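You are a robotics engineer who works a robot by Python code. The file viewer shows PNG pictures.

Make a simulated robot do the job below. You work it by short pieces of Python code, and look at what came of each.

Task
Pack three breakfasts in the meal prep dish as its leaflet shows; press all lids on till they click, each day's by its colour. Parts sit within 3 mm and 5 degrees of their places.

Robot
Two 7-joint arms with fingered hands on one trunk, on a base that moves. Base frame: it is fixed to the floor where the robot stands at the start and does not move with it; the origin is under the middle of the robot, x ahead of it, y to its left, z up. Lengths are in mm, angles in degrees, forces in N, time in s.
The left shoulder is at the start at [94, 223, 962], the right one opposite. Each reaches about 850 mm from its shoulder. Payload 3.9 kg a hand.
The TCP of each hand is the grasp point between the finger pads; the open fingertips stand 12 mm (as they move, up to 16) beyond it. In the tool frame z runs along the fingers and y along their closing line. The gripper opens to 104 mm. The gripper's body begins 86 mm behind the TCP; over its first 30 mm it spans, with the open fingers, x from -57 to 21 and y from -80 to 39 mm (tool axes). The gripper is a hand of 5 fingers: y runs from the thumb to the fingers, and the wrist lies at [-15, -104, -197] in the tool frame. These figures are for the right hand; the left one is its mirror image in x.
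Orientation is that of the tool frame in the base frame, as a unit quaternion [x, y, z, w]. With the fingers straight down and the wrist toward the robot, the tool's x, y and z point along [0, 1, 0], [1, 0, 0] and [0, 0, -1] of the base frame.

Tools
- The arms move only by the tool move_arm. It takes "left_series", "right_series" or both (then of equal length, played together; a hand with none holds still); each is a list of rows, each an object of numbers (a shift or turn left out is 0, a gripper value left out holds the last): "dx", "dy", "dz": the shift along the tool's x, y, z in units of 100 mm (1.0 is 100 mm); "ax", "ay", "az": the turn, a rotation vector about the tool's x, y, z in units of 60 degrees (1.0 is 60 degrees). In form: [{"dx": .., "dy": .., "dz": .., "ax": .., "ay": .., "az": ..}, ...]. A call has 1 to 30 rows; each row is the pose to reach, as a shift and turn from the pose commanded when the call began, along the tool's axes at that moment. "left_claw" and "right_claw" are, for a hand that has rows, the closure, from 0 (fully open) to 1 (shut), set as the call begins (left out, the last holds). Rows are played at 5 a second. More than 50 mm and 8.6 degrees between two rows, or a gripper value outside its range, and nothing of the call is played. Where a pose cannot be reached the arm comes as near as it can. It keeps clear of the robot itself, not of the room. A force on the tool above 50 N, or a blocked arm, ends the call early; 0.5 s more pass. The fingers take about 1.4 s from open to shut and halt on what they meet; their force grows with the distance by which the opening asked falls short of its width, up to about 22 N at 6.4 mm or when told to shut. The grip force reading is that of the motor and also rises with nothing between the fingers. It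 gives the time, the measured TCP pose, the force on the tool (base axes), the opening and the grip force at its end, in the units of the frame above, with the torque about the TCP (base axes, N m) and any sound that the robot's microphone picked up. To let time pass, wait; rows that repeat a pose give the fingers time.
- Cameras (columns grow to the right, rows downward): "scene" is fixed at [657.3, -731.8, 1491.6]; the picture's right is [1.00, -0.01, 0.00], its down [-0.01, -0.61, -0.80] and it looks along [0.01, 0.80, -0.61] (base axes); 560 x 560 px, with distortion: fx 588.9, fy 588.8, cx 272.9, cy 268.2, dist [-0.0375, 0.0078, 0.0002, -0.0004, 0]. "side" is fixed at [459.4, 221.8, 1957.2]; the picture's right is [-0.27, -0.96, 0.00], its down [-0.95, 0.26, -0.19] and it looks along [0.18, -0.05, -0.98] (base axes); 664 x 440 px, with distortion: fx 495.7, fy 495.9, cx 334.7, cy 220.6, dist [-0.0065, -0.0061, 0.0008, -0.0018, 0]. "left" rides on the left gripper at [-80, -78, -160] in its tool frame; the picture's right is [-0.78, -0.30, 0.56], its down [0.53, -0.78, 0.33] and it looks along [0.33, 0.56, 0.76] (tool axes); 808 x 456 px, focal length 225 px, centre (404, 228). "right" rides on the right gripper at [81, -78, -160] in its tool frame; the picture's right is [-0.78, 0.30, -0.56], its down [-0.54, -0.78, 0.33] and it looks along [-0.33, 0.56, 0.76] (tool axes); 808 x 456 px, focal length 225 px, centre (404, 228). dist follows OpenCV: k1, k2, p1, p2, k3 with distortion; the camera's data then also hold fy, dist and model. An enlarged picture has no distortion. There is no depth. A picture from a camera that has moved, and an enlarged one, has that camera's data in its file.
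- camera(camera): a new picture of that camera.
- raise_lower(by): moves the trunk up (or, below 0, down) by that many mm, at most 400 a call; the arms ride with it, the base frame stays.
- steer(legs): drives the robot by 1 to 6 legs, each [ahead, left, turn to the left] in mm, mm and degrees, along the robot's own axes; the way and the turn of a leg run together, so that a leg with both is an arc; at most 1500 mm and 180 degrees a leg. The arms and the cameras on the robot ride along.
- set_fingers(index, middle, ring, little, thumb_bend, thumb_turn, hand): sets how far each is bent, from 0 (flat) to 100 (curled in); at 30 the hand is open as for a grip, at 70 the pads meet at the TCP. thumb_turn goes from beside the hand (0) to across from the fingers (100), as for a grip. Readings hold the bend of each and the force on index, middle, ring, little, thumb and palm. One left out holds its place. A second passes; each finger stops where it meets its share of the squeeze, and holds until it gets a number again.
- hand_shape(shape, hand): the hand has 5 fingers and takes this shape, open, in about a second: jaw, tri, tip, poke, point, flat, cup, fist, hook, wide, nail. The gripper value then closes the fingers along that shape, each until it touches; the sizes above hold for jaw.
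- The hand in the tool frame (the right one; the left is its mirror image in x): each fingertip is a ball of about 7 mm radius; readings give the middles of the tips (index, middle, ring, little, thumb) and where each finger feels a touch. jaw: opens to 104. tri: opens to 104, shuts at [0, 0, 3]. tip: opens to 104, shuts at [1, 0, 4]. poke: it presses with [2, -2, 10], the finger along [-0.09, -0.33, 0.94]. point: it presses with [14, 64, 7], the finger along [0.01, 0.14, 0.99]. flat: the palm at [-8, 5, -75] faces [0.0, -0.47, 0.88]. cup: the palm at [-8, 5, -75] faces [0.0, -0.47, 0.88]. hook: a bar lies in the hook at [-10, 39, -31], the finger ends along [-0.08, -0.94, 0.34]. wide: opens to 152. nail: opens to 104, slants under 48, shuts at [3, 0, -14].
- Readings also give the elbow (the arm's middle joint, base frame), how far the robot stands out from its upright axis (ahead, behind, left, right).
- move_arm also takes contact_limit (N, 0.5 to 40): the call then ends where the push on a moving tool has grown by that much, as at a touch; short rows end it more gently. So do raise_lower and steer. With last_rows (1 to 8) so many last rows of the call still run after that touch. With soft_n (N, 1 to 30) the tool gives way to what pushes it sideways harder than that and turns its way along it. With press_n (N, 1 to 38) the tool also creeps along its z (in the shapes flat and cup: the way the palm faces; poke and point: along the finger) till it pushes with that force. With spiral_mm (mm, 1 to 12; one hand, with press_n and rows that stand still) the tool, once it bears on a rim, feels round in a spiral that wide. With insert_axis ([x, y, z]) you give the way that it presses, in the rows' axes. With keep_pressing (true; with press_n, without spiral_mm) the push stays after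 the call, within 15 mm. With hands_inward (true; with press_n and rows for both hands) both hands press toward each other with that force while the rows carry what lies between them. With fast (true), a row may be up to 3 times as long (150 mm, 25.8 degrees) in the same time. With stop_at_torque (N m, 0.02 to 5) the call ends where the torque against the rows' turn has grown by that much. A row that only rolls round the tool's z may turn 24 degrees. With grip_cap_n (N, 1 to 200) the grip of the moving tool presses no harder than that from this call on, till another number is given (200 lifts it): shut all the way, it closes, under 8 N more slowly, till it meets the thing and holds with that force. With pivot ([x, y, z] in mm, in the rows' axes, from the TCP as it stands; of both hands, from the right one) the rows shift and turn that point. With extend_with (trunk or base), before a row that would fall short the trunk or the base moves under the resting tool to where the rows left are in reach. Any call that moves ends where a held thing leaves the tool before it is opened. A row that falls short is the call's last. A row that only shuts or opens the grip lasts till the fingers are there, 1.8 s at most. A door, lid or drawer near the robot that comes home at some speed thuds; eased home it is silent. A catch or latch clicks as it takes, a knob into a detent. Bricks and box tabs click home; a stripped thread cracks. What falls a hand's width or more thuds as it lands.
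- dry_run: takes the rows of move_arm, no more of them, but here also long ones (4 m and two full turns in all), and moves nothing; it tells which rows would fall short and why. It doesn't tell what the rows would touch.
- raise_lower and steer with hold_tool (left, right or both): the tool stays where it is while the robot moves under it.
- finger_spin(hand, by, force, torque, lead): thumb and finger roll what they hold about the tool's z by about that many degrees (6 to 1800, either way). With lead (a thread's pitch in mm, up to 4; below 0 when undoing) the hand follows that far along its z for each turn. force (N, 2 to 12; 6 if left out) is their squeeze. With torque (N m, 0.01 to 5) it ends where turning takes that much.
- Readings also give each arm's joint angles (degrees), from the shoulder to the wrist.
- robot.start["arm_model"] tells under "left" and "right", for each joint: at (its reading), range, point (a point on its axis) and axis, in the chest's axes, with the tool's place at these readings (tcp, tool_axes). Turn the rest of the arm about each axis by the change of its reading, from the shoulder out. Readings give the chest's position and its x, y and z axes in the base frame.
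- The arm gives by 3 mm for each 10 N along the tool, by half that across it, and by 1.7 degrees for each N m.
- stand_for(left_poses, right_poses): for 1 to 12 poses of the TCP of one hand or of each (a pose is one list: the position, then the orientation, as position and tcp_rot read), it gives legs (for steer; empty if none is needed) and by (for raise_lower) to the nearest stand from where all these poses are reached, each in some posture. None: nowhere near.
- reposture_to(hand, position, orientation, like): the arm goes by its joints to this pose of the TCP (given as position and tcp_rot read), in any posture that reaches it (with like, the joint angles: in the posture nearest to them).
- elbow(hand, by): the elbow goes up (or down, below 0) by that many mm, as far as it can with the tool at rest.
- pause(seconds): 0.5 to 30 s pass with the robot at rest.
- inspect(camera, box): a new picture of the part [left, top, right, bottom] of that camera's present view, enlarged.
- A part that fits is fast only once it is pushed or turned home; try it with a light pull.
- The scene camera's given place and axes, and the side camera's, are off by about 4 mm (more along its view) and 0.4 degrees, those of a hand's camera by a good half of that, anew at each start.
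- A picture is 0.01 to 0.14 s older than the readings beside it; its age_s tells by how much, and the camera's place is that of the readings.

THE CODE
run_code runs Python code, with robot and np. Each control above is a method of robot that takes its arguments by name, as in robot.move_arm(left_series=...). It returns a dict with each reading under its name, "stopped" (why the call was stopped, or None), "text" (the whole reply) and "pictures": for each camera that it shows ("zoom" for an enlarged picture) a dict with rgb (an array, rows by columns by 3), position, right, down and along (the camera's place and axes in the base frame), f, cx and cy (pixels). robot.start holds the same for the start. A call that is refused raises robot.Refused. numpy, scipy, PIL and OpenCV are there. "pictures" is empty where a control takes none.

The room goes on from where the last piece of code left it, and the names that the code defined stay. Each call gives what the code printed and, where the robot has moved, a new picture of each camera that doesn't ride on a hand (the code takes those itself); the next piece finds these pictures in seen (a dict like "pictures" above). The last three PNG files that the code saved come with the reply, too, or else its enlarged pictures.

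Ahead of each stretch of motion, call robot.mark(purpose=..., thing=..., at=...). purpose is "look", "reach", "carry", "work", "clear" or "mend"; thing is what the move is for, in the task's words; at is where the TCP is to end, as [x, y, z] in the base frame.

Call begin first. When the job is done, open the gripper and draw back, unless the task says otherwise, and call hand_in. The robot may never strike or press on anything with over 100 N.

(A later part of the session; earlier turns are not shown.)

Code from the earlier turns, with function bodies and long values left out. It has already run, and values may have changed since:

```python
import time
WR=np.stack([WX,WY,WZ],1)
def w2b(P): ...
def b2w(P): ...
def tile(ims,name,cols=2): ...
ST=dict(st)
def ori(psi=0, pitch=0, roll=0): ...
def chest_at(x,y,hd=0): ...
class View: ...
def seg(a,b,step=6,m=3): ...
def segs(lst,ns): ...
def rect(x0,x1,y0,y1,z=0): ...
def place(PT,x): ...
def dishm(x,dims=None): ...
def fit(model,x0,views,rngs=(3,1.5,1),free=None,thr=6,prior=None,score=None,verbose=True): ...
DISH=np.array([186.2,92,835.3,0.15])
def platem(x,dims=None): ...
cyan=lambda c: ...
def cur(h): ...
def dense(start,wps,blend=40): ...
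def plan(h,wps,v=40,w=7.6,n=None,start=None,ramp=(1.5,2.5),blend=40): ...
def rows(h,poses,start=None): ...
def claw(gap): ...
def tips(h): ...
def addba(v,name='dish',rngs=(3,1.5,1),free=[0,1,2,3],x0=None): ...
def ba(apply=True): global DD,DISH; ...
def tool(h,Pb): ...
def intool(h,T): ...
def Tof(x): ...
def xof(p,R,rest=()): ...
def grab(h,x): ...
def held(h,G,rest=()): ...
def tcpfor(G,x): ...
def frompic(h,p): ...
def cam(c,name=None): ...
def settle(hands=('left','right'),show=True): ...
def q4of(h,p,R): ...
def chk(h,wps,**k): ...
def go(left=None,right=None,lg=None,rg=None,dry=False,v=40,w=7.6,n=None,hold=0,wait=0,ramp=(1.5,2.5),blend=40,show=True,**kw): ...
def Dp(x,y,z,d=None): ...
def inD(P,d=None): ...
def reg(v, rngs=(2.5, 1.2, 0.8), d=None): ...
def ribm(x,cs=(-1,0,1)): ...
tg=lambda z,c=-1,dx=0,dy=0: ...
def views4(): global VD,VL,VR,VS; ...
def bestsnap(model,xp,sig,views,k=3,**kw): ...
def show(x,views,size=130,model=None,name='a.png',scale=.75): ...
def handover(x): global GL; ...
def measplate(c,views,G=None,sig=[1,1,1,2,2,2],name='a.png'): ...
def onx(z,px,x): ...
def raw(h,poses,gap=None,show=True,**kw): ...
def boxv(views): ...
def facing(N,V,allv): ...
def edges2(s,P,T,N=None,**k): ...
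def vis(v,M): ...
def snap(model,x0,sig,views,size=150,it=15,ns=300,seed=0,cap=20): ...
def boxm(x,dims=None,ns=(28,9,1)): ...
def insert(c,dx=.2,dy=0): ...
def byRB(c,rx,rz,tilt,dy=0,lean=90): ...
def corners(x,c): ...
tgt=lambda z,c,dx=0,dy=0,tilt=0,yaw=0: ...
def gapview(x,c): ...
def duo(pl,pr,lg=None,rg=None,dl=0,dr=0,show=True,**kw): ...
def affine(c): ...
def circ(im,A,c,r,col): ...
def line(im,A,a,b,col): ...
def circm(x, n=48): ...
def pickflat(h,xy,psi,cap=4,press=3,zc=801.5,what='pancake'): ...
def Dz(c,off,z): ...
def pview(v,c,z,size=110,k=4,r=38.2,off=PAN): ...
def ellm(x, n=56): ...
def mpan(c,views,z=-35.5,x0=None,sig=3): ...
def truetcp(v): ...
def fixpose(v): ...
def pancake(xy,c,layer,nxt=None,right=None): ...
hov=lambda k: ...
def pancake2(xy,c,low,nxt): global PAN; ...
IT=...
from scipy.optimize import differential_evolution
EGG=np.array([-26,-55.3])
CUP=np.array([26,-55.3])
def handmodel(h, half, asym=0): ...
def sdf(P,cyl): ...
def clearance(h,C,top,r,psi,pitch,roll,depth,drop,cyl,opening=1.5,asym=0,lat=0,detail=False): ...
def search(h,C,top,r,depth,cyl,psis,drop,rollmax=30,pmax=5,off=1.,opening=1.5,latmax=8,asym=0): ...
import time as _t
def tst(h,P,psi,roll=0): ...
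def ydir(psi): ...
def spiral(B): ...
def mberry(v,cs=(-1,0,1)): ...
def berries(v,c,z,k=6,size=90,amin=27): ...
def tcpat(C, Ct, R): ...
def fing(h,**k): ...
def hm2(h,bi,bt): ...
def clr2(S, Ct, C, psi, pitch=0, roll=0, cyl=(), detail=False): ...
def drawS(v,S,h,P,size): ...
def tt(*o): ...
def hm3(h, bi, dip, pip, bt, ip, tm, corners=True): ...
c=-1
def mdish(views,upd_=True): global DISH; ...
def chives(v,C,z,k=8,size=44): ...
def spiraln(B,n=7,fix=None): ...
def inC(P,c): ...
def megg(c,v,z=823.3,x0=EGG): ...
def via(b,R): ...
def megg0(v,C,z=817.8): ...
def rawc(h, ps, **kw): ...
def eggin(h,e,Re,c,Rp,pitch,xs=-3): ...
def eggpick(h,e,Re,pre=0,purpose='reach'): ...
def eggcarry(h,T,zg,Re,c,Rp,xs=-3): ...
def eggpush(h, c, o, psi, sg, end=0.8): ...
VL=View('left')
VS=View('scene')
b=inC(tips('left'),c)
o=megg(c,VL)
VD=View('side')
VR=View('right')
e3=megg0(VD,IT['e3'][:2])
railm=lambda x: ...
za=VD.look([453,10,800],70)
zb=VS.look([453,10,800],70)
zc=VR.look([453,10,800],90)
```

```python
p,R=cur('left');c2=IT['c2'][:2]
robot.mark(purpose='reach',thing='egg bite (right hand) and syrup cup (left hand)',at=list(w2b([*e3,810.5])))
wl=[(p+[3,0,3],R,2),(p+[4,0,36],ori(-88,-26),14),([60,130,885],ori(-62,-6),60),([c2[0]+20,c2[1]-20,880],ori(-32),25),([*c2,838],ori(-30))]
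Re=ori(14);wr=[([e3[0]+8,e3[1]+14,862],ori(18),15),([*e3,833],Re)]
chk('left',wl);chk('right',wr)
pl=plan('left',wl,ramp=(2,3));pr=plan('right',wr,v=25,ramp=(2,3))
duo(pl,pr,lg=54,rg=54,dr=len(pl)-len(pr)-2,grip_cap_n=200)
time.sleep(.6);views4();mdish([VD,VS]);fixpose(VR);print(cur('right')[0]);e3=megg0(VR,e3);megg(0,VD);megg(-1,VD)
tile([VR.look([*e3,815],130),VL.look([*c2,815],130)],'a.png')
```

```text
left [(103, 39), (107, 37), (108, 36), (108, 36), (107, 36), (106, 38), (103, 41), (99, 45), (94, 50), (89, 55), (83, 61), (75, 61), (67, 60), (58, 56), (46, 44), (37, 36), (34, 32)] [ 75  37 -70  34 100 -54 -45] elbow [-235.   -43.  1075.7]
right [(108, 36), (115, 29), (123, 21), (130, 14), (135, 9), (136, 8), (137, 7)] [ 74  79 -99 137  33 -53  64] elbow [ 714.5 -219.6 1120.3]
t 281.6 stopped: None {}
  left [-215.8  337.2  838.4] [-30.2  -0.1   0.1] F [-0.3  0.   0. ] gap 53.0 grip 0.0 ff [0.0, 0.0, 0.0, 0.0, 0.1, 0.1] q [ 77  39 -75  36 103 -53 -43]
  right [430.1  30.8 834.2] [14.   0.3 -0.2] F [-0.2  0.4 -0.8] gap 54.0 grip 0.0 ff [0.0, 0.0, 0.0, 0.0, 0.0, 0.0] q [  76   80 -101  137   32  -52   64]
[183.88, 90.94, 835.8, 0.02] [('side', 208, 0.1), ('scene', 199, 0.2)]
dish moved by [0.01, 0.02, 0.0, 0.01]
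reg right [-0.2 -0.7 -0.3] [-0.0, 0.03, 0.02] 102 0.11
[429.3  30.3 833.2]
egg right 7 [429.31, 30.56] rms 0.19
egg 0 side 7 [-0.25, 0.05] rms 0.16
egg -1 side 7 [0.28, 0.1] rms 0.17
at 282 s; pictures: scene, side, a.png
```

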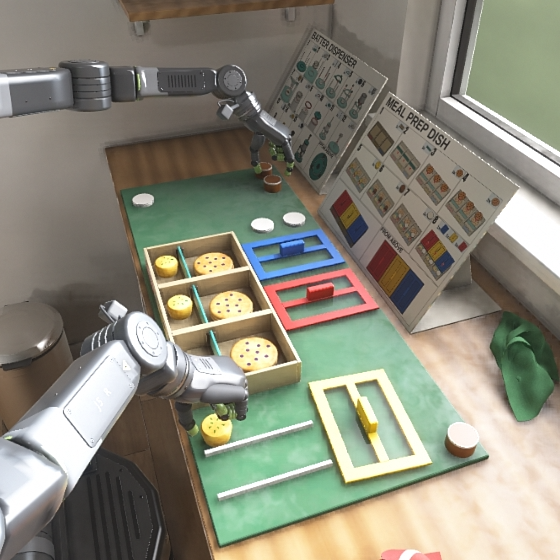

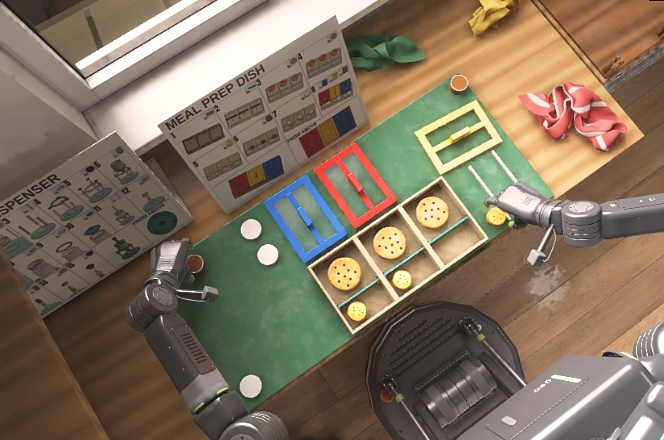

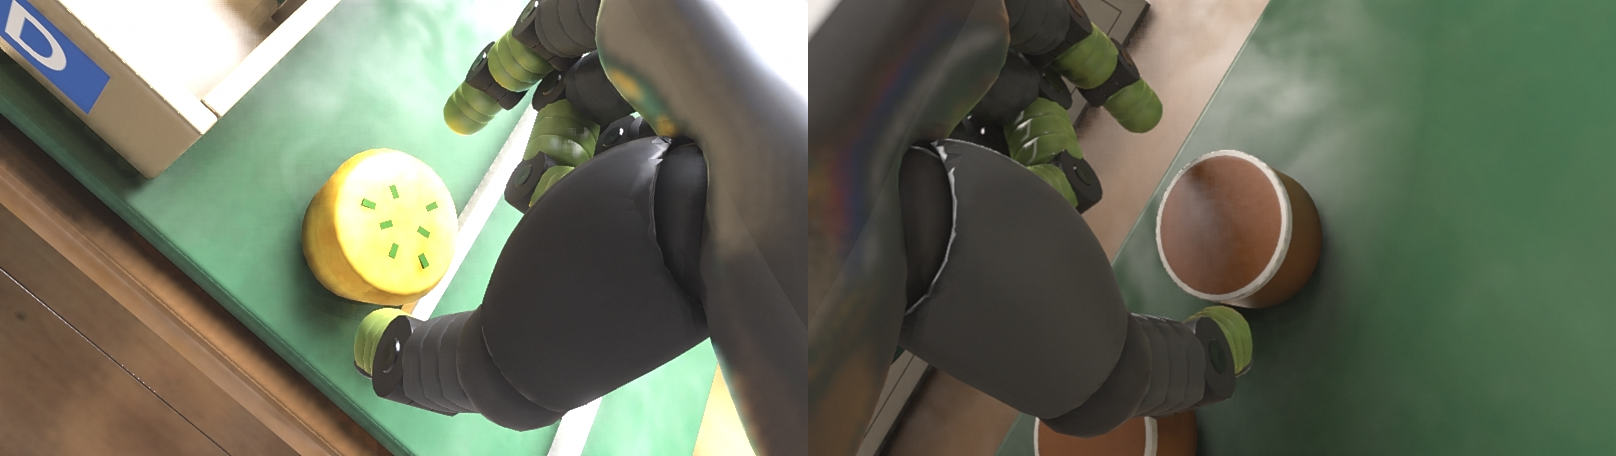

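```python
h='right';c=1
robot.mark(purpose='reach',thing='egg bite',at=list(w2b([*e3,810.5])))
T=np.r_[e3,810.5]+(WR.T@Re)[:,1]*.4
r=rawc(h,plan(h,[(T+[0,0,14],Re,3),(T,Re)],v=10,ramp=(1,2)),show=False);assert not r['stopped']
print('at',b2w(r[h+'_position'])-T);assert b2w(r[h+'_position'])[2]<812.6
r=rawc(h,[(T,Re)]*3,gap=34.5);print(r[h+'_fingertips']);zg=b2w(r[h+'_position'])[2]
assert min(r[h+'_finger forces'][0],r[h+'_finger forces'][4])>.9
Rp=ori(88);Tp=Dz(c,[1,EGG[1]],-40+zg-790.3+.3)
robot.mark(purpose='carry',thing='egg bite into WED',at=list(w2b(Tp)))
w=[(T+[0,0,12],Re,3),(T+[-4,0,62],ori(28),25),(Tp+[0,0,56],ori(86),14),(Tp+[0,0,6],Rp,2),(Tp,Rp)]
r=rawc(h,plan(h,w,v=32,w=8.3,ramp=(3,4.5)));assert not r['stopped']
time.sleep(.3);VR=View('right');fixpose(VR);print(inC(cur('right')[0],c));o=megg(c,VR,x0=[1,EGG[1]])
tile([VR.look(Dz(c,[-3,-55],-15),130),View('scene').look(Dz(c,[-3,-55],-5),140)],'a.png')
```

```text
at [1.8 1.2 0.7]
t 284.7 stopped: None {}
  right [431.   32.1 811. ] [14.   0.3 -0.2] F [-0.5  0.3  0.7] gap 34.2 grip 2.5 ff [3.8, 0.1, 0.0, 0.0, 3.8, 0.0] q [  75   78 -105  135   26  -50   68]
  >> ['right_mean force: [0.04, -0.24, 0.04]', 'right_touch: [[1.2, 17.2, 3.0], -, -, -, [-0.1, -19.3, 0.7]]']
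[[0.2, 22.4, 3.6], [-9.4, -4.2, -56.2], [-25.3, -7.1, -63.5], [-35.4, -7.3, -69.0], [-0.2, -25.6, 2.7]]
t 288.3 stopped: None {}
  right [310.1  36.1 816.6] [87.5 -0.1  0. ] F [-0.3  0.1 -0.1] gap 32.9 grip 1.1 ff [0.8, 0.1, 0.0, 0.1, 1.0, 0.1] q [  82   58 -103  116   98  -41  -40]
  >> ['right_touch: [[0.0, 18.5, 4.3], -, -, -, [0.1, -21.7, 1.7]]']
reg right [ 0.7 -1.8 -0.3] [-0.04, 0.04, 0.02] 163 0.17
[  1.7 -55.7 -18.6]
egg 1 right 7 [27.25, -0.27] rms 0.53
at 288 s; pictures: scene, side, a.png
```

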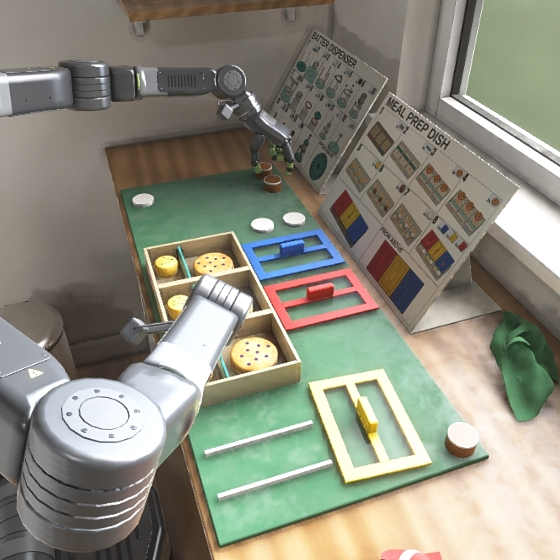

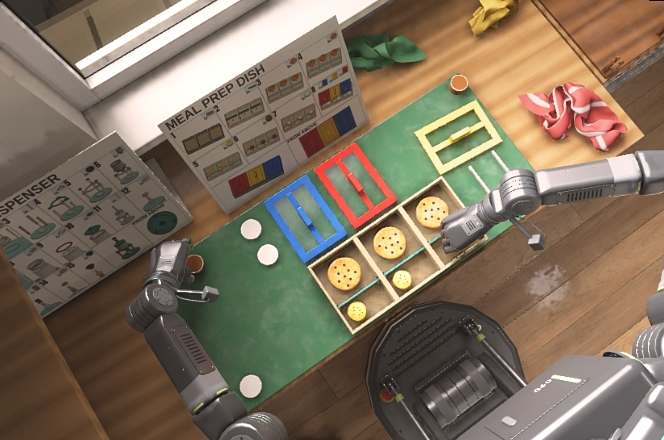

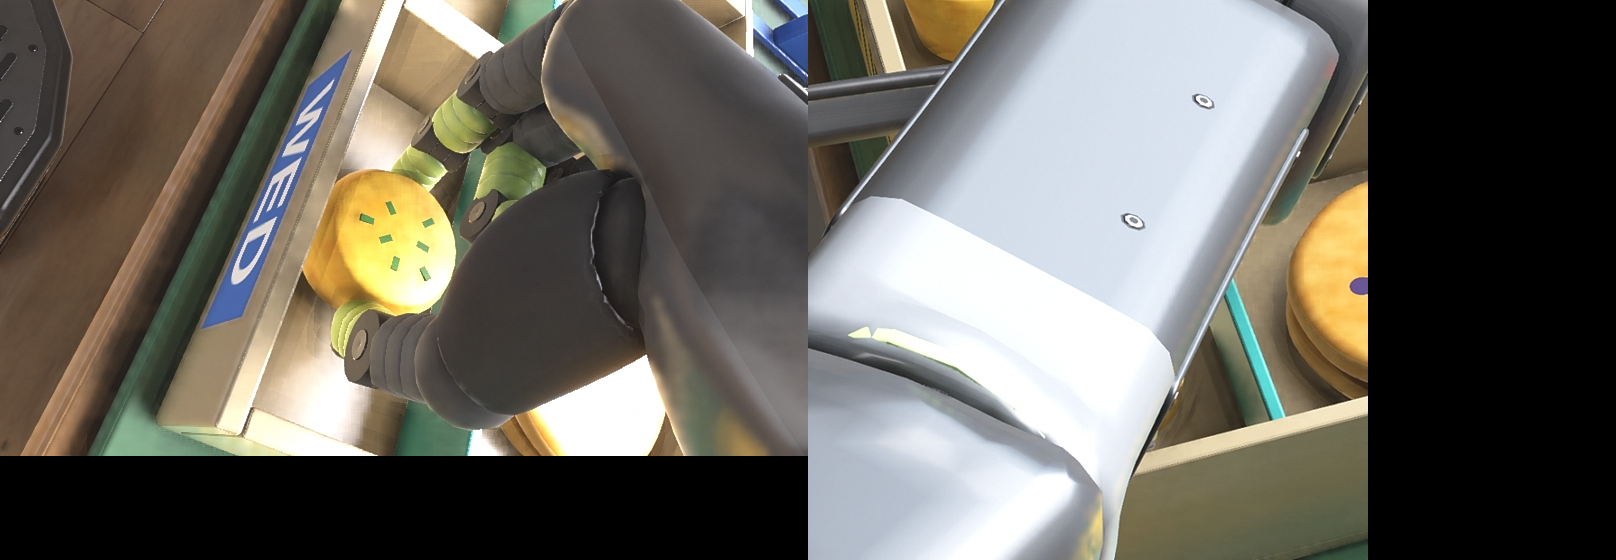

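```python
b=np.array([0,-34,3.2]);d=29.5;e0=EGG+o;e1=EGG+np.array([1.0,0]);u=(e1-e0)/np.linalg.norm(e1-e0)
p,R=cur(h);ps=[(p,R)]*2;xe_=(e1-u*d)[0]
for x,t in zip([33,30,27,23.5,20,16.5,13,9.5,6.5,xe_+.7,xe_,xe_],[2,7,12,17,21,25,28,30,31,31,31,31]):
    y=e0[1]+(x-e0[0])*u[1]/u[0];R=ori(88,t);ps.append((tcpat(Dz(c,[x,y],-20.6-t*.07),b,R),R))
print([round(q4of(h,*q)) for q in ps])
robot.mark(purpose='carry',thing='egg bite into the front-left corner',at=list(w2b(ps[-1][0])))
raw(h,ps,gap=52)
time.sleep(.3);VR=View('right');VD=View('side');fixpose(VR);print(inC(tips(h),c)[[0,4]]);o=megg(c,VR)
tile([VR.look(Dz(c,EGG,-15),130),VD.look(Dz(c,EGG,-5),140)],'a.png')
```

```text
[115, 115, 115, 114, 113, 111, 110, 109, 108, 107, 107, 107, 107, 107]
t 292.3 stopped: None {}
  right [285.4  37.8 833.8] [88.5 30.9 -0.2] F [ 0.2 -0.4  0. ] gap 52.4 grip 0.1 ff [0.0, 0.0, 0.0, 0.0, 0.1, 0.1] q [ 56  62 -82 107 144 -38 -93]
reg right [ 0.5 -1.7 -0.5] [0.03, 0.03, -0.02] 147 0.12
[[-55.  -53.1  11.8]
 [  2.7 -54.3 -23.2]]
egg 1 right 7 [-0.33, -2.01] rms 0.18
at 292 s; pictures: scene, side, a.png
```

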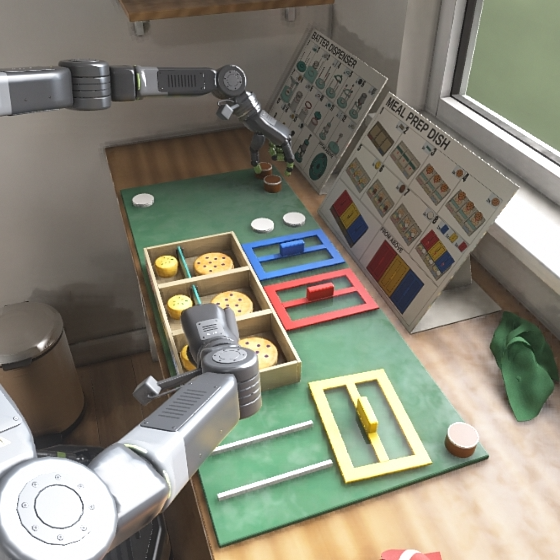

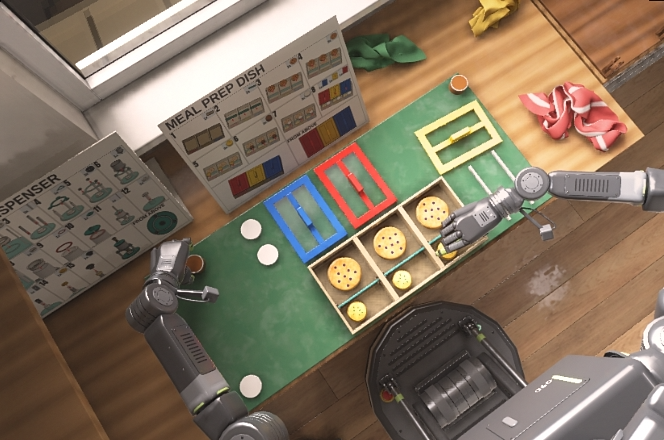

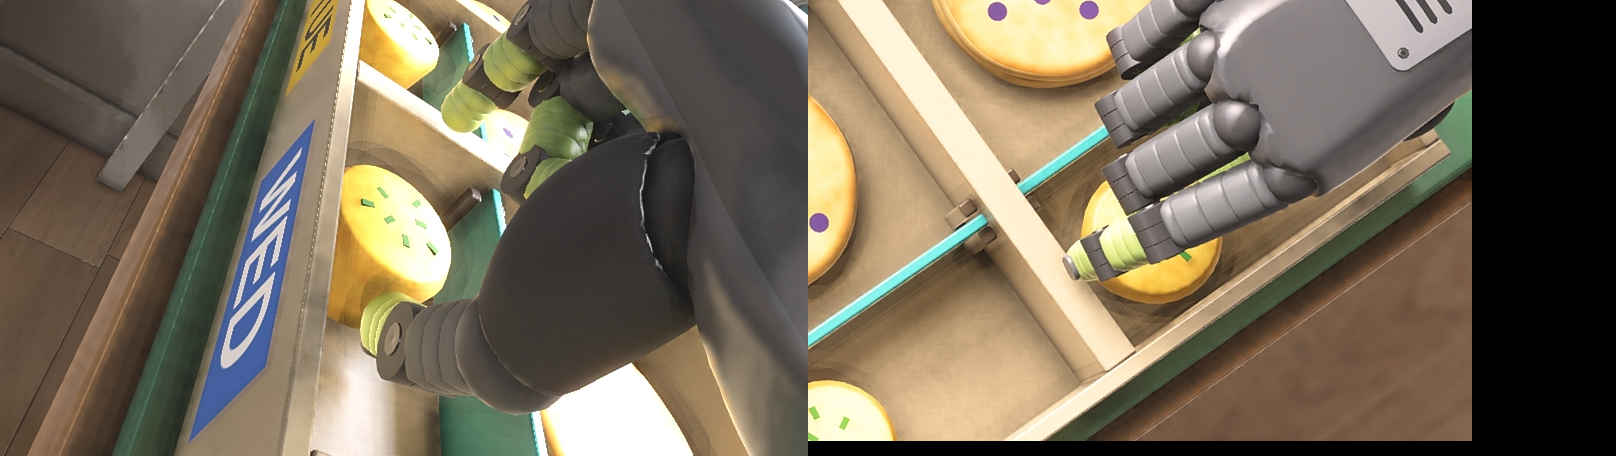

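```python
ims=[pview(VD,cc,DISH[2]-20,size=70,k=8,r=22,off=EGG) for cc in(-1,0,1)]
ims.append(pview(VR,1,823.3,size=70,k=8,r=20,off=EGG));ims.append(pview(VD,1,823.3,size=70,k=8,r=20,off=EGG))
tile(ims,'a.png',3)
for z in(822.3,823.3,824.3): megg(1,VR,z=z)
```

```text
egg 1 right 7 [-1.72, -1.25] rms 0.22
egg 1 right 7 [-0.33, -2.01] rms 0.18
egg 1 right 7 [1.06, -2.77] rms 0.18
at 292 s; pictures: a.png
```

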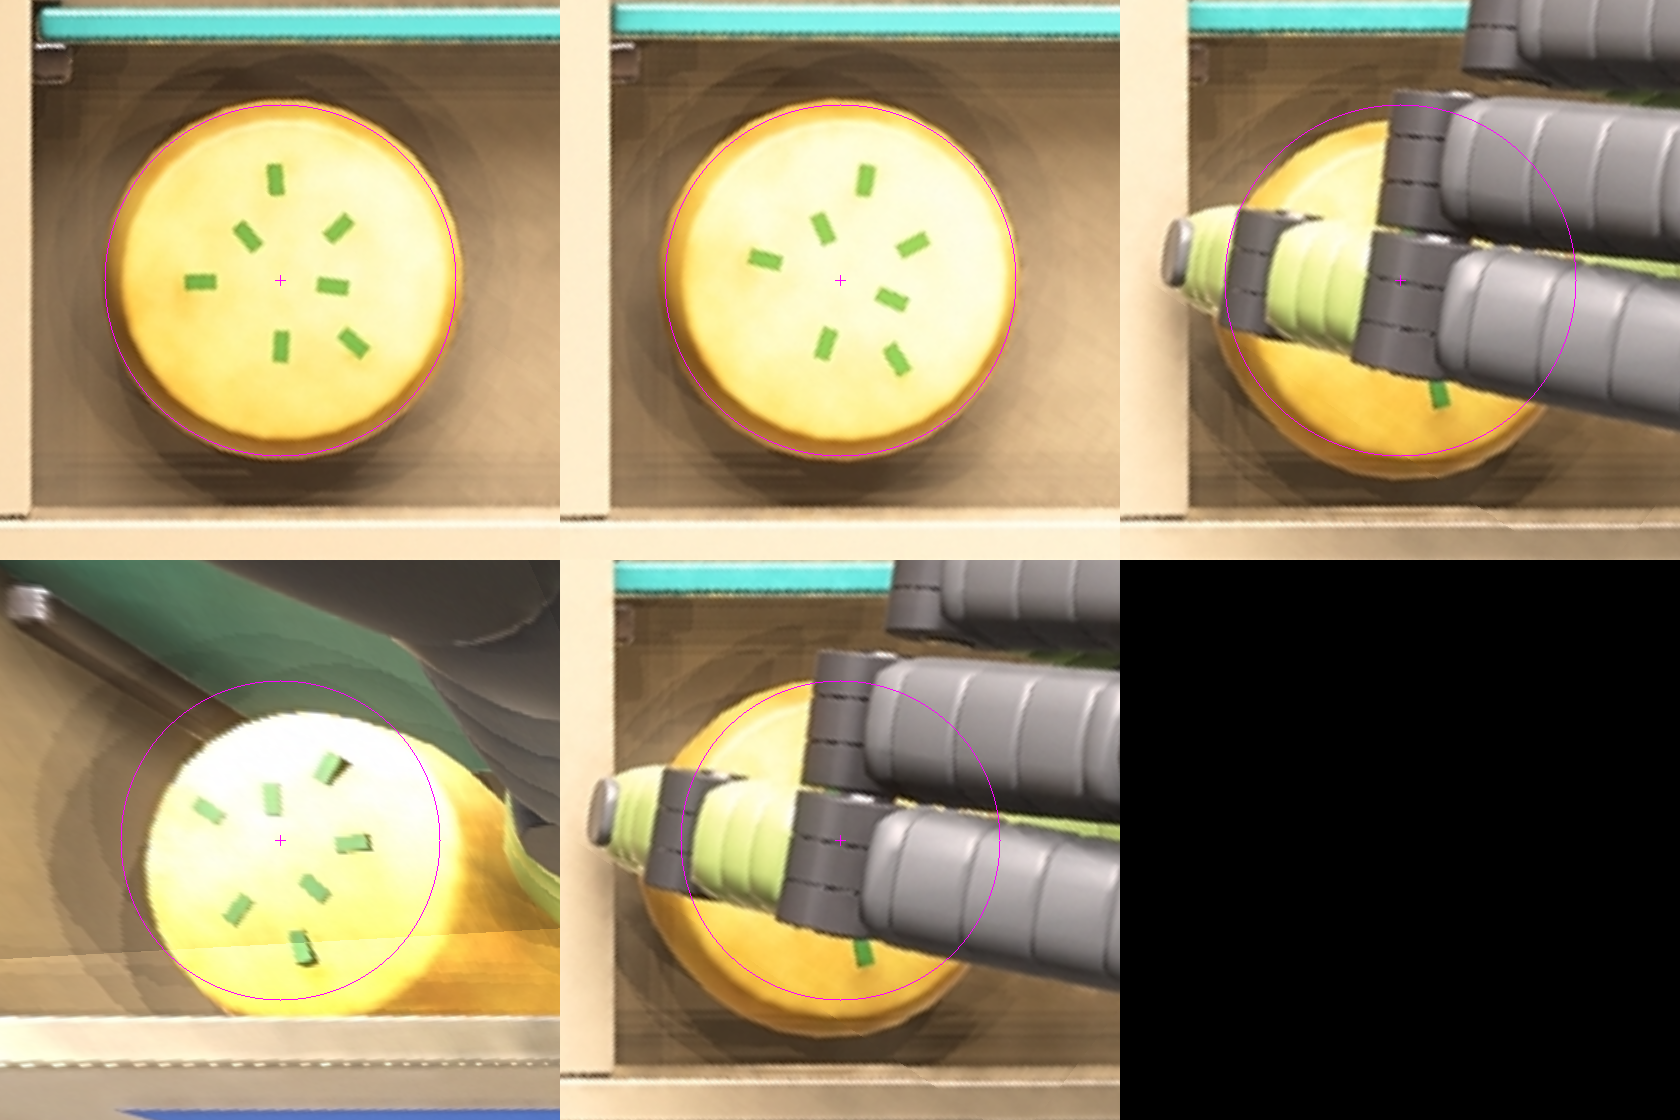

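```python
b=np.array(ST[h+'_fingertips'][4]);R=ori(88,31);b0=inC(tips(h),c)[4]
def vb(x): return (tcpat(Dz(c,x[:2],x[2]),b,R),R)
A=np.array([-26.5,-72.5,-14.2+8.2])
w=[(*vb(b0+[3,0,2]),2),(*vb(b0+[1,-4,22]),8),(*vb(A+[0,0,6]),4),vb(A+[0,0,1])]
ps=plan(h,w,v=12,ramp=(1,1.5))+[vb(A+np.array(d)) for d in([0,0,-1.2],[0,.3,-2.2],[0,1.8,-2.2],[0,3.3,-2.2],[0,4.6,-2.2],[0,4.6,-2.2],[0,4.5,1],[0,4.5,6])]
robot.mark(purpose='mend',thing='egg bite in WED, 2.3 mm too far forward',at=list(w2b(ps[-1][0])))
raw(h,ps)
time.sleep(.3);VR=View('right');VD=View('side');fixpose(VR);print(inC(tips(h),c)[[0,4]])
try: o=megg(c,VR);o=megg(c,VD)
except Exception as e: print(e)
tile([VR.look(Dz(c,EGG,-15),130),pview(VD,1,DISH[2]-20,size=70,k=8,r=22,off=EGG)],'a.png')
```

```text
t 295.8 stopped: None {}
  right [257.6  23.8 857.8] [87.8 31.4 -0.3] F [0.2 0.5 0.4] gap 53.1 grip 0.2 ff [0.1, 0.1, 0.1, 0.0, 0.0, 0.1] q [ 61  62 -86 114 140 -32 -86]
reg right [ 0.  -0.9 -1.4] [0.05, 0.18, -0.03] 130 0.18
[[-84.6 -66.   35.3]
 [-25.7 -68.3   1.1]]
egg 1 right 4 [0.09, 0.44] rms 0.48
egg 1 side 1 [4.45, 5.12] rms 0.00
at 296 s; pictures: scene, side, a.png
```

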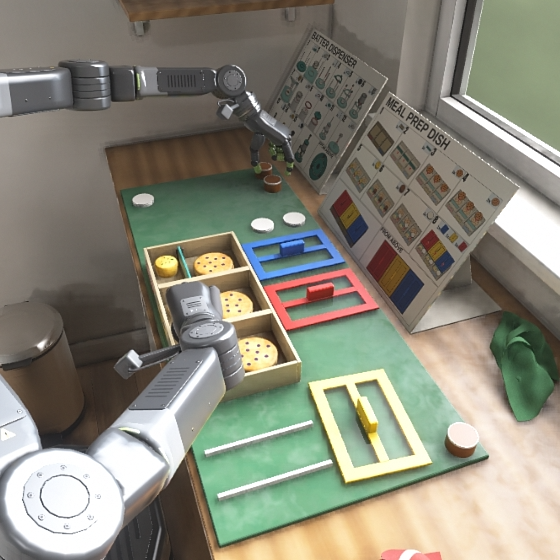

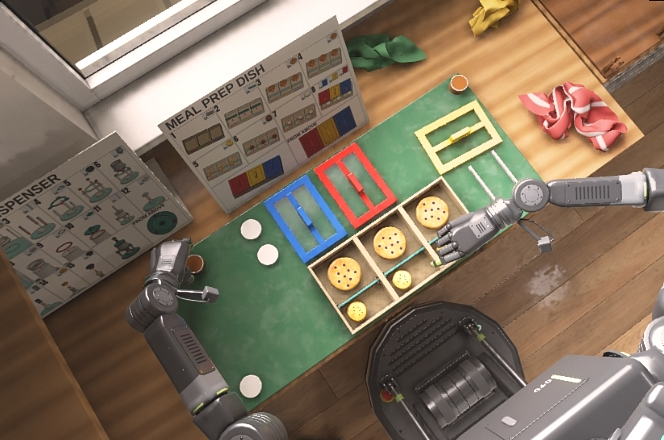

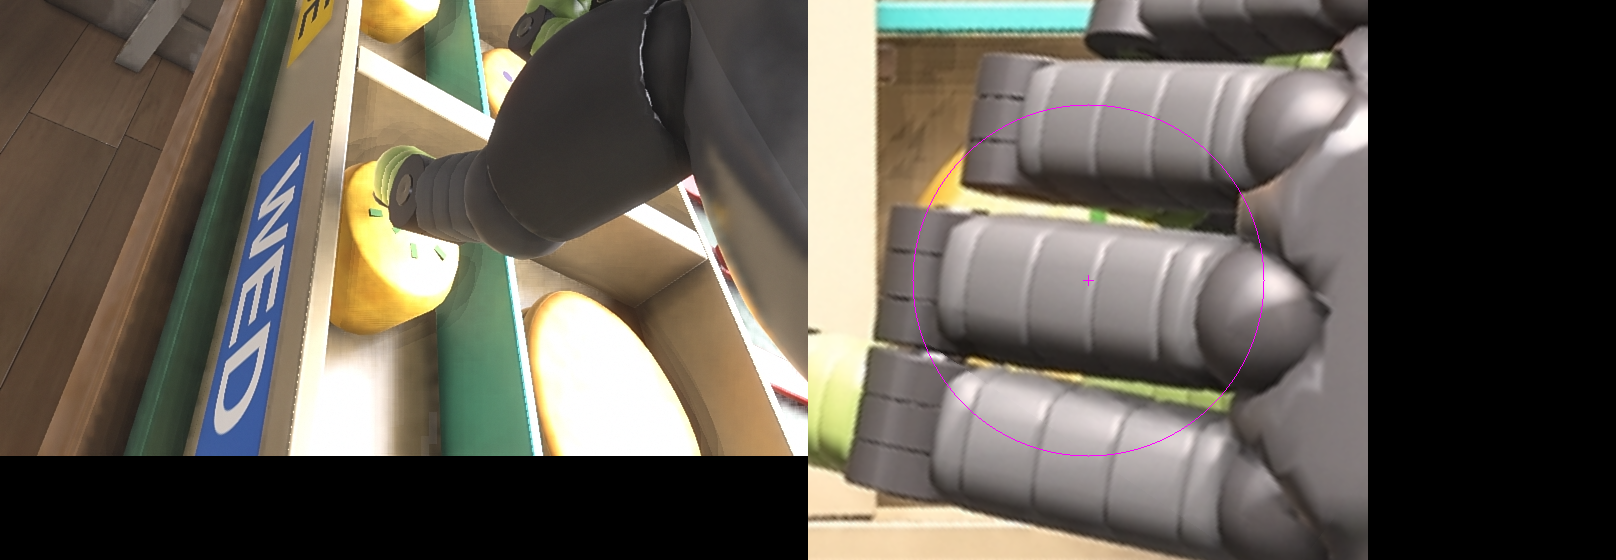

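```python
p,R=cur(h);c3=IT['c3'][:2]
robot.mark(purpose='reach',thing='syrup cup',at=list(w2b([*c3,817])))
w=[(p+[6,4,24],ori(86,27),14),([420,180,890],ori(55,8),60),([c3[0]-12,c3[1]-16,872],ori(32),22),([*c3,838],ori(30))]
chk(h,w)
raw(h,plan(h,w,ramp=(2,3)))
time.sleep(.6);views4();mdish([VD,VS])
for cc in(-1,0,1): megg(cc,VD)
mberry(VD)
tile([VR.look([*c3,815],130),VL.look([*c2,815],130),VS.look(intool('left',[0,0,-15]),130),VS.look(intool('right',[0,0,-15]),130)],'a.png')
```

```text
right [(116, 28), (116, 28), (114, 30), (111, 33), (107, 37), (103, 41), (99, 45), (92, 52), (85, 55), (76, 55), (67, 55), (55, 53), (40, 39), (31, 29), (26, 25)] [ 79  35 -81  27 111 -53 -49] elbow [ 563.7  -24.5 1087.7]
t 299.9 stopped: None {}
  right [563.9 349.2 834.9] [30.   0.   0.3] F [ 0.6 -0.8 -0.6] gap 53.0 grip 0.0 ff [0.0, 0.1, 0.0, 0.1, 0.0, 0.0] q [ 81  36 -91  27 122 -51 -51]
[183.88, 90.97, 835.8, 0.03] [('side', 208, 0.1), ('scene', 154, 0.2)]
dish moved by [-0.01, 0.03, 0.0, 0.02]
egg -1 side 7 [0.27, 0.12] rms 0.16
egg 0 side 7 [-0.25, 0.03] rms 0.16
egg 1 side 7 [0.09, 0.38] rms 0.15
side -1 9 [-0.01, -0.37] [9.53, 4.02, 0.4] rms 0.03
side 0 9 [0.9, -1.27] [9.54, 4.87, 0.41] rms 0.04
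side 1 9 [0.56, 1.5] [9.53, 1.45, 0.4] rms 0.05
at 300 s; pictures: scene, side, a.png
```

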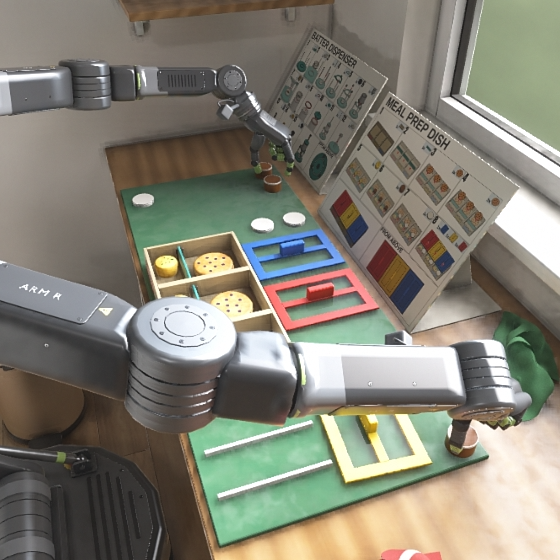

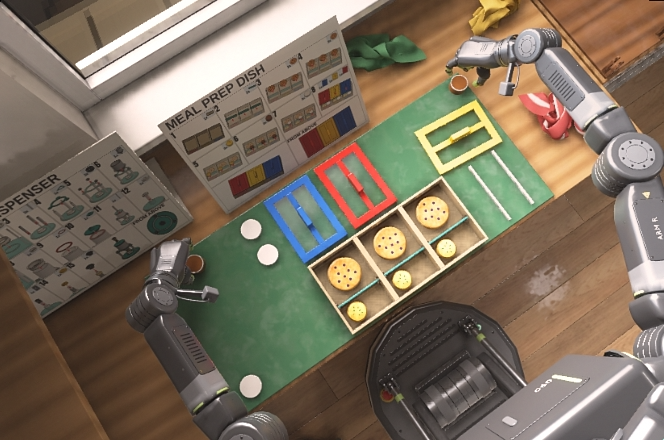

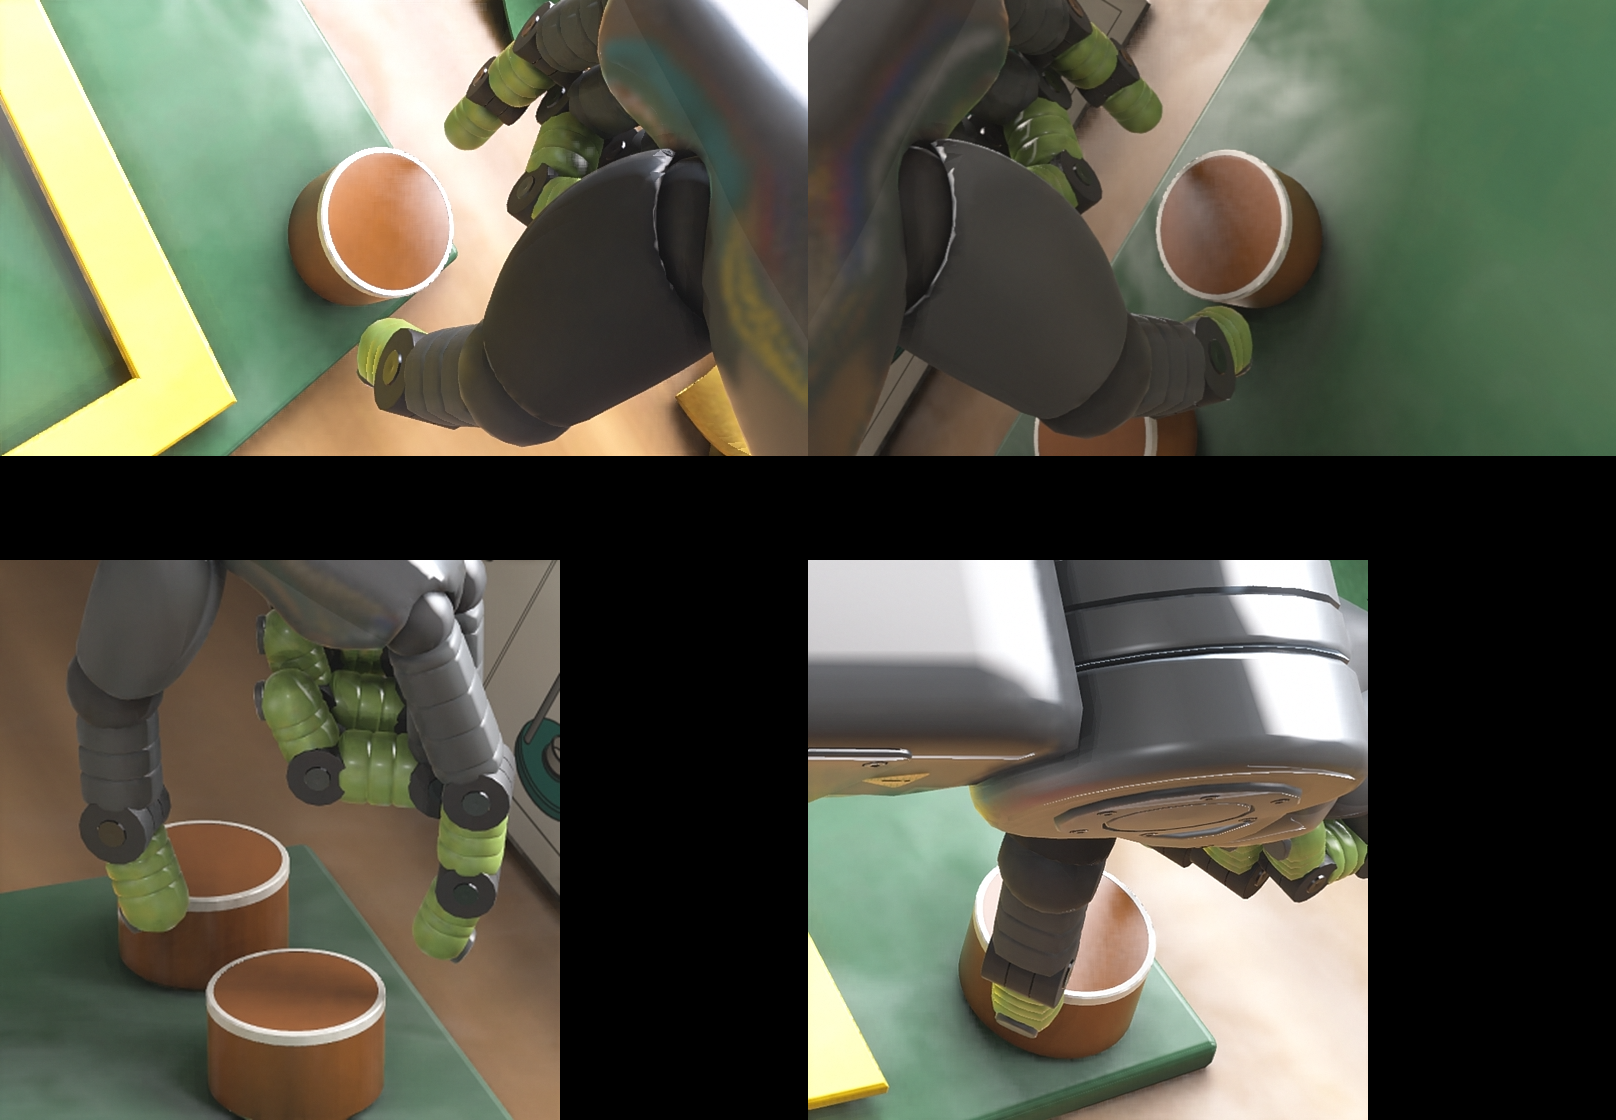

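```python
za=VL.look(intool('left',[0,36,-15]),75);zb=VS.look(intool('left',[0,36,-15]),75)
zc=VL.look(intool('left',[0,-38,-15]),75);zd=VS.look(intool('left',[0,-38,-15]),75)
tile([za,zb,zc,zd],'a.png');print(ST['left_fingertips'],ST['right_fingertips'])
```

```text
[[0.7, 33.7, 4.1], [8.0, -4.6, -47.1], [24.6, -6.9, -54.4], [35.2, -7.4, -62.7], [-0.2, -33.5, 3.1]] [[-0.6, 33.7, 3.7], [-7.9, -3.2, -46.9], [-25.0, -7.3, -54.8], [-37.1, -8.5, -61.2], [-0.2, -34.5, 2.4]]
at 300 s; pictures: a.png
```

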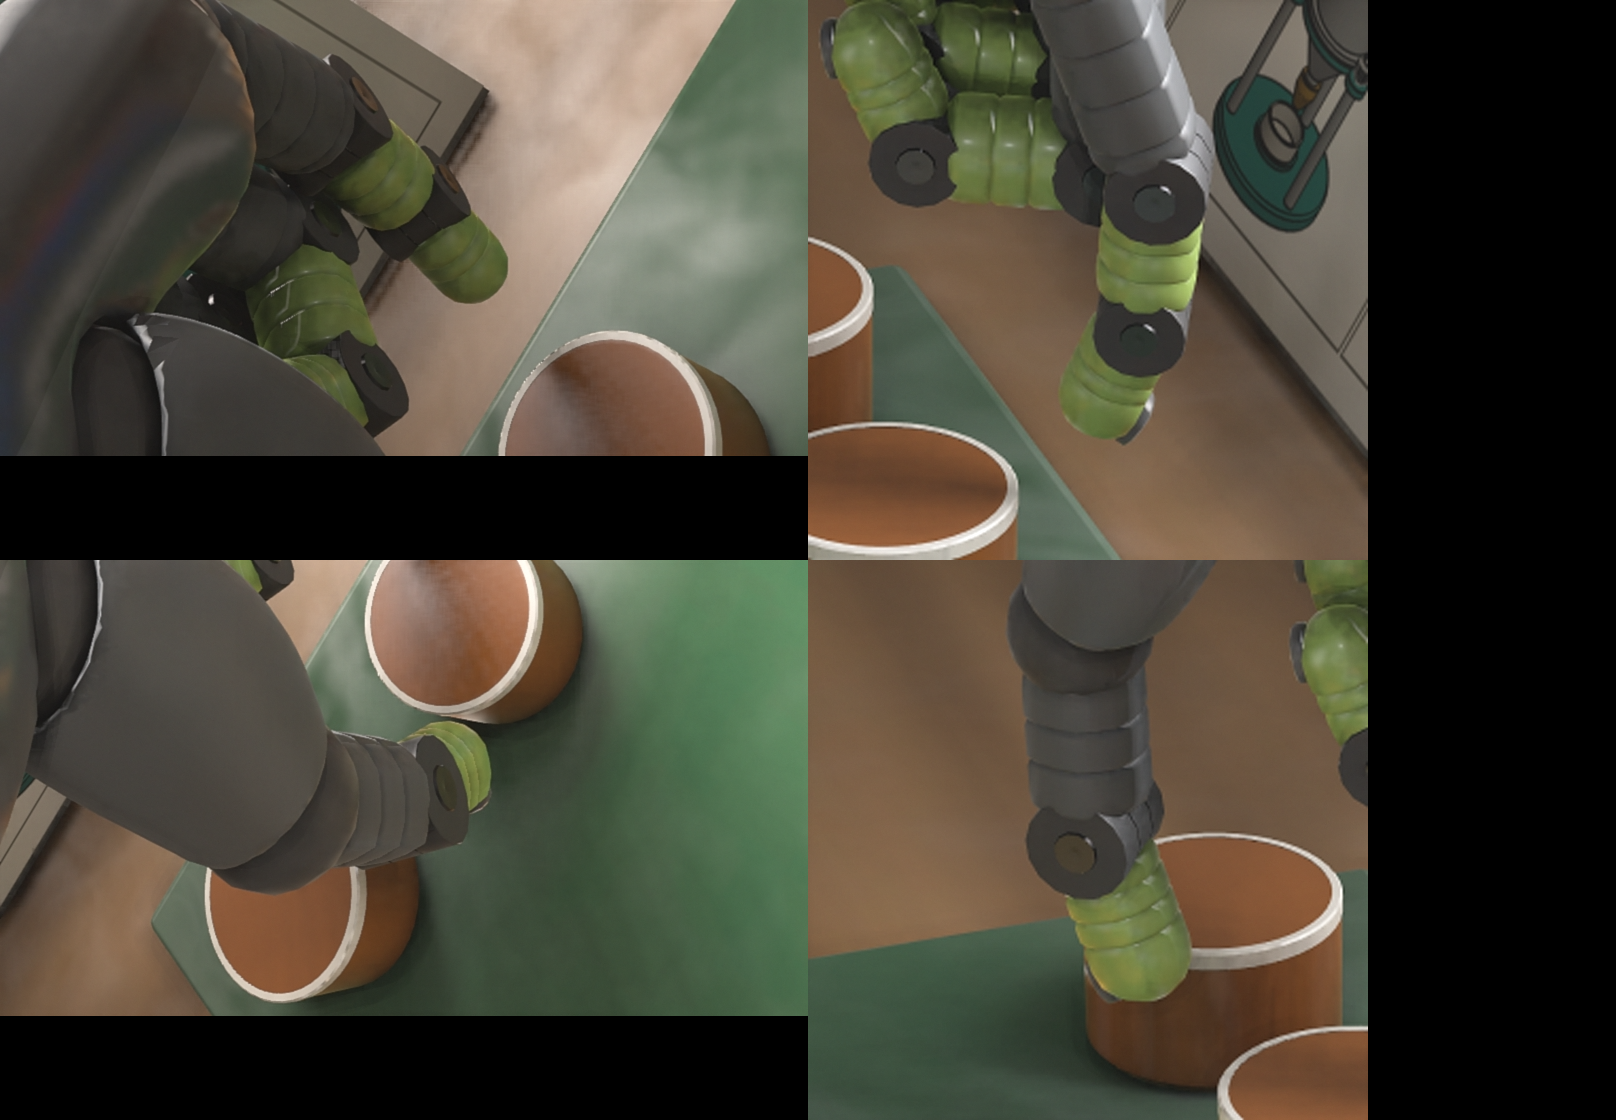

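```python
print('PIP',tt((za,366,97),(zb,1154-808,204)))
print('DIP',tt((za,450,176),(zb,1138-808,339)))
print('IP',tt((zc,445,787-560),(zd,1075-808,853-560)))
print('mid DIP',tt((za,375,371),(zb,913-808,166)))
print('ball i',tt((za,474,267),(zb,1103-808,397)))
print('ball t',tt((zc,452,760-560),(zd,1140-808,950-560)))
```

```text
PIP ([-11.2, 44.9, -35.8], [1.0, 1.0])
DIP ([-8.4, 42.3, -11.4], [1.0, 1.0])
IP ([-7.9, -41.5, -18.4], [1.0, 1.0])
mid DIP ([3.2, 5.1, -31.5], [0.7, 0.7])
ball i ([0.9, 35.3, 4.3], [1.2, 1.2])
ball t ([-1.2, -33.0, 1.0], [1.0, 1.0])
at 300 s; pictures: none, as the robot has not moved
```

```python
def hgeo(h,yi,yt,corners=False,xi=0):
    s=1 if h=='right' else -1
    bi=np.array([xi*s,yi,4.2]);dip=bi+[.3*s,np.interp(yi,[11,34,50],[8.2,7.9,5]),-np.interp(yi,[11,34,50],[14.3,15,16])]
    pip=dip+[2*s,np.interp(yi,[11,34,50],[8.5,2.5,-2]),-24.4]
    bt=np.array([0,yt,3.1]);dy=np.interp(-yt,[8,29,33.5,44.8,51],[15,10,8,2.5,-1]);ip=bt+[-1*s,-dy,-np.sqrt(23**2-dy**2)]
    return hm3(h,bi,dip,pip,bt,ip,ip+[0,np.interp(-yt,[8,33,51],[-9,-2,4]),-31],corners)
eggc=[(-26,-55.3,21.3,-15.5)]
def evalp(h,x,C,top,r,depth,drop,asym,opn,corners=False,detail=False):
    psi,pit,roll,lat,ox,oy=x;hi=np.sqrt((r+6.7)**2-lat**2)/np.cos(np.radians(pit));ht=np.sqrt((r+8)**2-lat**2)/np.cos(np.radians(pit));out=[]
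    for o in(0,opn):
        S=hgeo(h,asym+hi+o,asym-ht-o,corners);Ct=np.array([lat,asym,3.6])
        out.append(clr2(S,Ct,[C[0]+ox,C[1]+oy,top+drop-depth-abs(np.tan(np.radians(pit)))*28],psi,pit,roll,eggc,detail))
    return out if detail else min(out)
def srch(h,psis,C,top,r,depth,drop,asym=0,opn=1,rollmax=20,pmax=4,latmax=3,off=1,corners=False):
    s=differential_evolution(lambda x:-evalp(h,x,C,top,r,depth,drop,asym,opn,corners),[psis,(-pmax,pmax+1e-6),(-rollmax,rollmax+1e-6),(-latmax,latmax+1e-6),(-off,off+1e-6),(-off,off+1e-6)],maxiter=25,popsize=8,seed=1,polish=False)
    print(h,'asym',asym,'drop',drop,'clear %.1f'%-s.fun,np.round(s.x,1).tolist());return s.x
t0=_t.time()
for drop in(1,5):
    for hh,ps in(('left',(-75,-35)),('left',(-145,-105)),('right',(35,75)),('right',(105,145))): srch(hh,ps,CUP,-14,21.2,3,drop)
    srch('right',(35,75),CUP,-14,21.2,3,drop,asym=-16)
print(_t.time()-t0)
```

```text
left asym 0 drop 1 clear -1.4 [-50.6, 1.8, -8.7, -2.8, -1.0, -1.0]
left asym 0 drop 1 clear -2.0 [-128.8, 3.5, 16.6, -2.9, -0.9, 0.8]
right asym 0 drop 1 clear -3.1 [47.5, -3.9, 6.4, -2.9, -0.9, 1.0]
right asym 0 drop 1 clear -2.2 [129.4, -1.8, 5.3, 2.9, -1.0, -1.0]
right asym -16 drop 1 clear 1.0 [53.2, -3.8, -4.1, -2.0, -0.9, 0.9]
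left asym 0 drop 5 clear 0.2 [-50.9, 3.7, -13.2, -2.5, -0.9, -0.7]
left asym 0 drop 5 clear -1.1 [-128.2, 3.5, -1.2, 2.7, -1.0, 1.0]
right asym 0 drop 5 clear -1.6 [48.9, -3.9, -6.0, 0.2, -0.9, 0.9]
right asym 0 drop 5 clear -0.9 [129.8, -3.7, 4.4, 3.0, -1.0, -0.9]
right asym -16 drop 5 clear 1.2 [52.0, -3.7, -2.9, -1.9, -0.9, 1.0]
44.95440459251404
at 300 s; pictures: none, as the robot has not moved
```

```python
t0=_t.time()
for asym in(0,-16,12):
    x=srch('left',(-75,-35),CUP,-14,21.2,3.5,3,asym=asym,latmax=0,off=1.2);print('   ',evalp('left',x,CUP,-14,21.2,3.5,3,asym,1,detail=True)[1])
x=srch('left',(-145,-105),CUP,-14,21.2,3.5,3,asym=12,latmax=0,off=1.2)
for hh,ps,asym in(('left',(-75,-35),0),('left',(-145,-105),0),('left',(-75,-35),-14),('right',(35,75),-14),('right',(105,145),0)):
    x=srch(hh,ps,CUP,-5.5,24.2,1.6,-1,asym=asym,latmax=0,off=0,pmax=0);print('  lid',evalp(hh,x,CUP,-5.5,24.2,1.6,-1,asym,1,detail=True)[1])
print(_t.time()-t0)
```

```text
left asym 0 drop 3 clear -1.1 [-53.4, 4.0, -17.3, 0.0, -1.2, -1.2]
    (-1.1, [(2, 4, -1.1), (4, 1, -1.0), (5, 1, -1.0), (19, 2, -0.4), (20, 2, -0.4)])
left asym -16 drop 3 clear -0.7 [-47.7, 4.0, -14.9, 0.0, -1.2, -1.0]
    (-0.7, [(15, 2, -0.7), (2, 4, -0.7), (3, 3, -0.7), (16, 2, -0.2), (17, 2, 0.2)])
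left asym 12 drop 3 clear -0.4 [-55.8, 3.9, -20.0, 0.0, -1.1, -1.1]
    (-0.4, [(5, 1, -0.4), (4, 1, -0.4), (2, 4, -0.4), (19, 2, -0.4), (20, 2, -0.4)])
left asym 12 drop 3 clear -0.9 [-124.7, 3.9, 14.4, 0.0, -1.2, 1.0]
left asym 0 drop -1 clear -2.0 [-46.2, 0.0, -20.0, 0.0, 0.0, 0.0]
  lid (-2.0, [(0, 4, -2.0), (16, 2, -2.0), (15, 2, -1.9), (17, 2, -1.8), (25, 4, -1.2)])
left asym 0 drop -1 clear -3.1 [-132.5, 0.0, -1.1, 0.0, 0.0, 0.0]
  lid (-3.1, [(3, 2, -3.1), (3, 1, -3.1), (2, 2, -2.5), (2, 1, -2.4), (1, 2, -1.0)])
left asym -14 drop -1 clear -2.0 [-46.0, 0.0, -9.1, 0.0, 0.0, 0.0]
  lid (-2.0, [(0, 4, -2.0), (3, 1, -2.0), (15, 2, -2.0), (16, 2, -1.6), (1, 4, -1.3)])
right asym -14 drop -1 clear -1.8 [47.6, 0.0, -1.6, 0.0, 0.0, 0.0]
  lid (-1.8, [(16, 1, -1.8), (16, 2, -1.8), (15, 2, -1.4), (15, 1, -1.2), (17, 1, -1.2)])
right asym 0 drop -1 clear -2.9 [136.3, 0.0, 20.0, 0.0, 0.0, 0.0]
  lid (-2.9, [(15, 4, -2.9), (3, 2, -2.9), (2, 2, -2.6), (16, 3, -2.6), (26, 4, -2.6)])
31.86032223701477
at 300 s; pictures: none, as the robot has not moved
```

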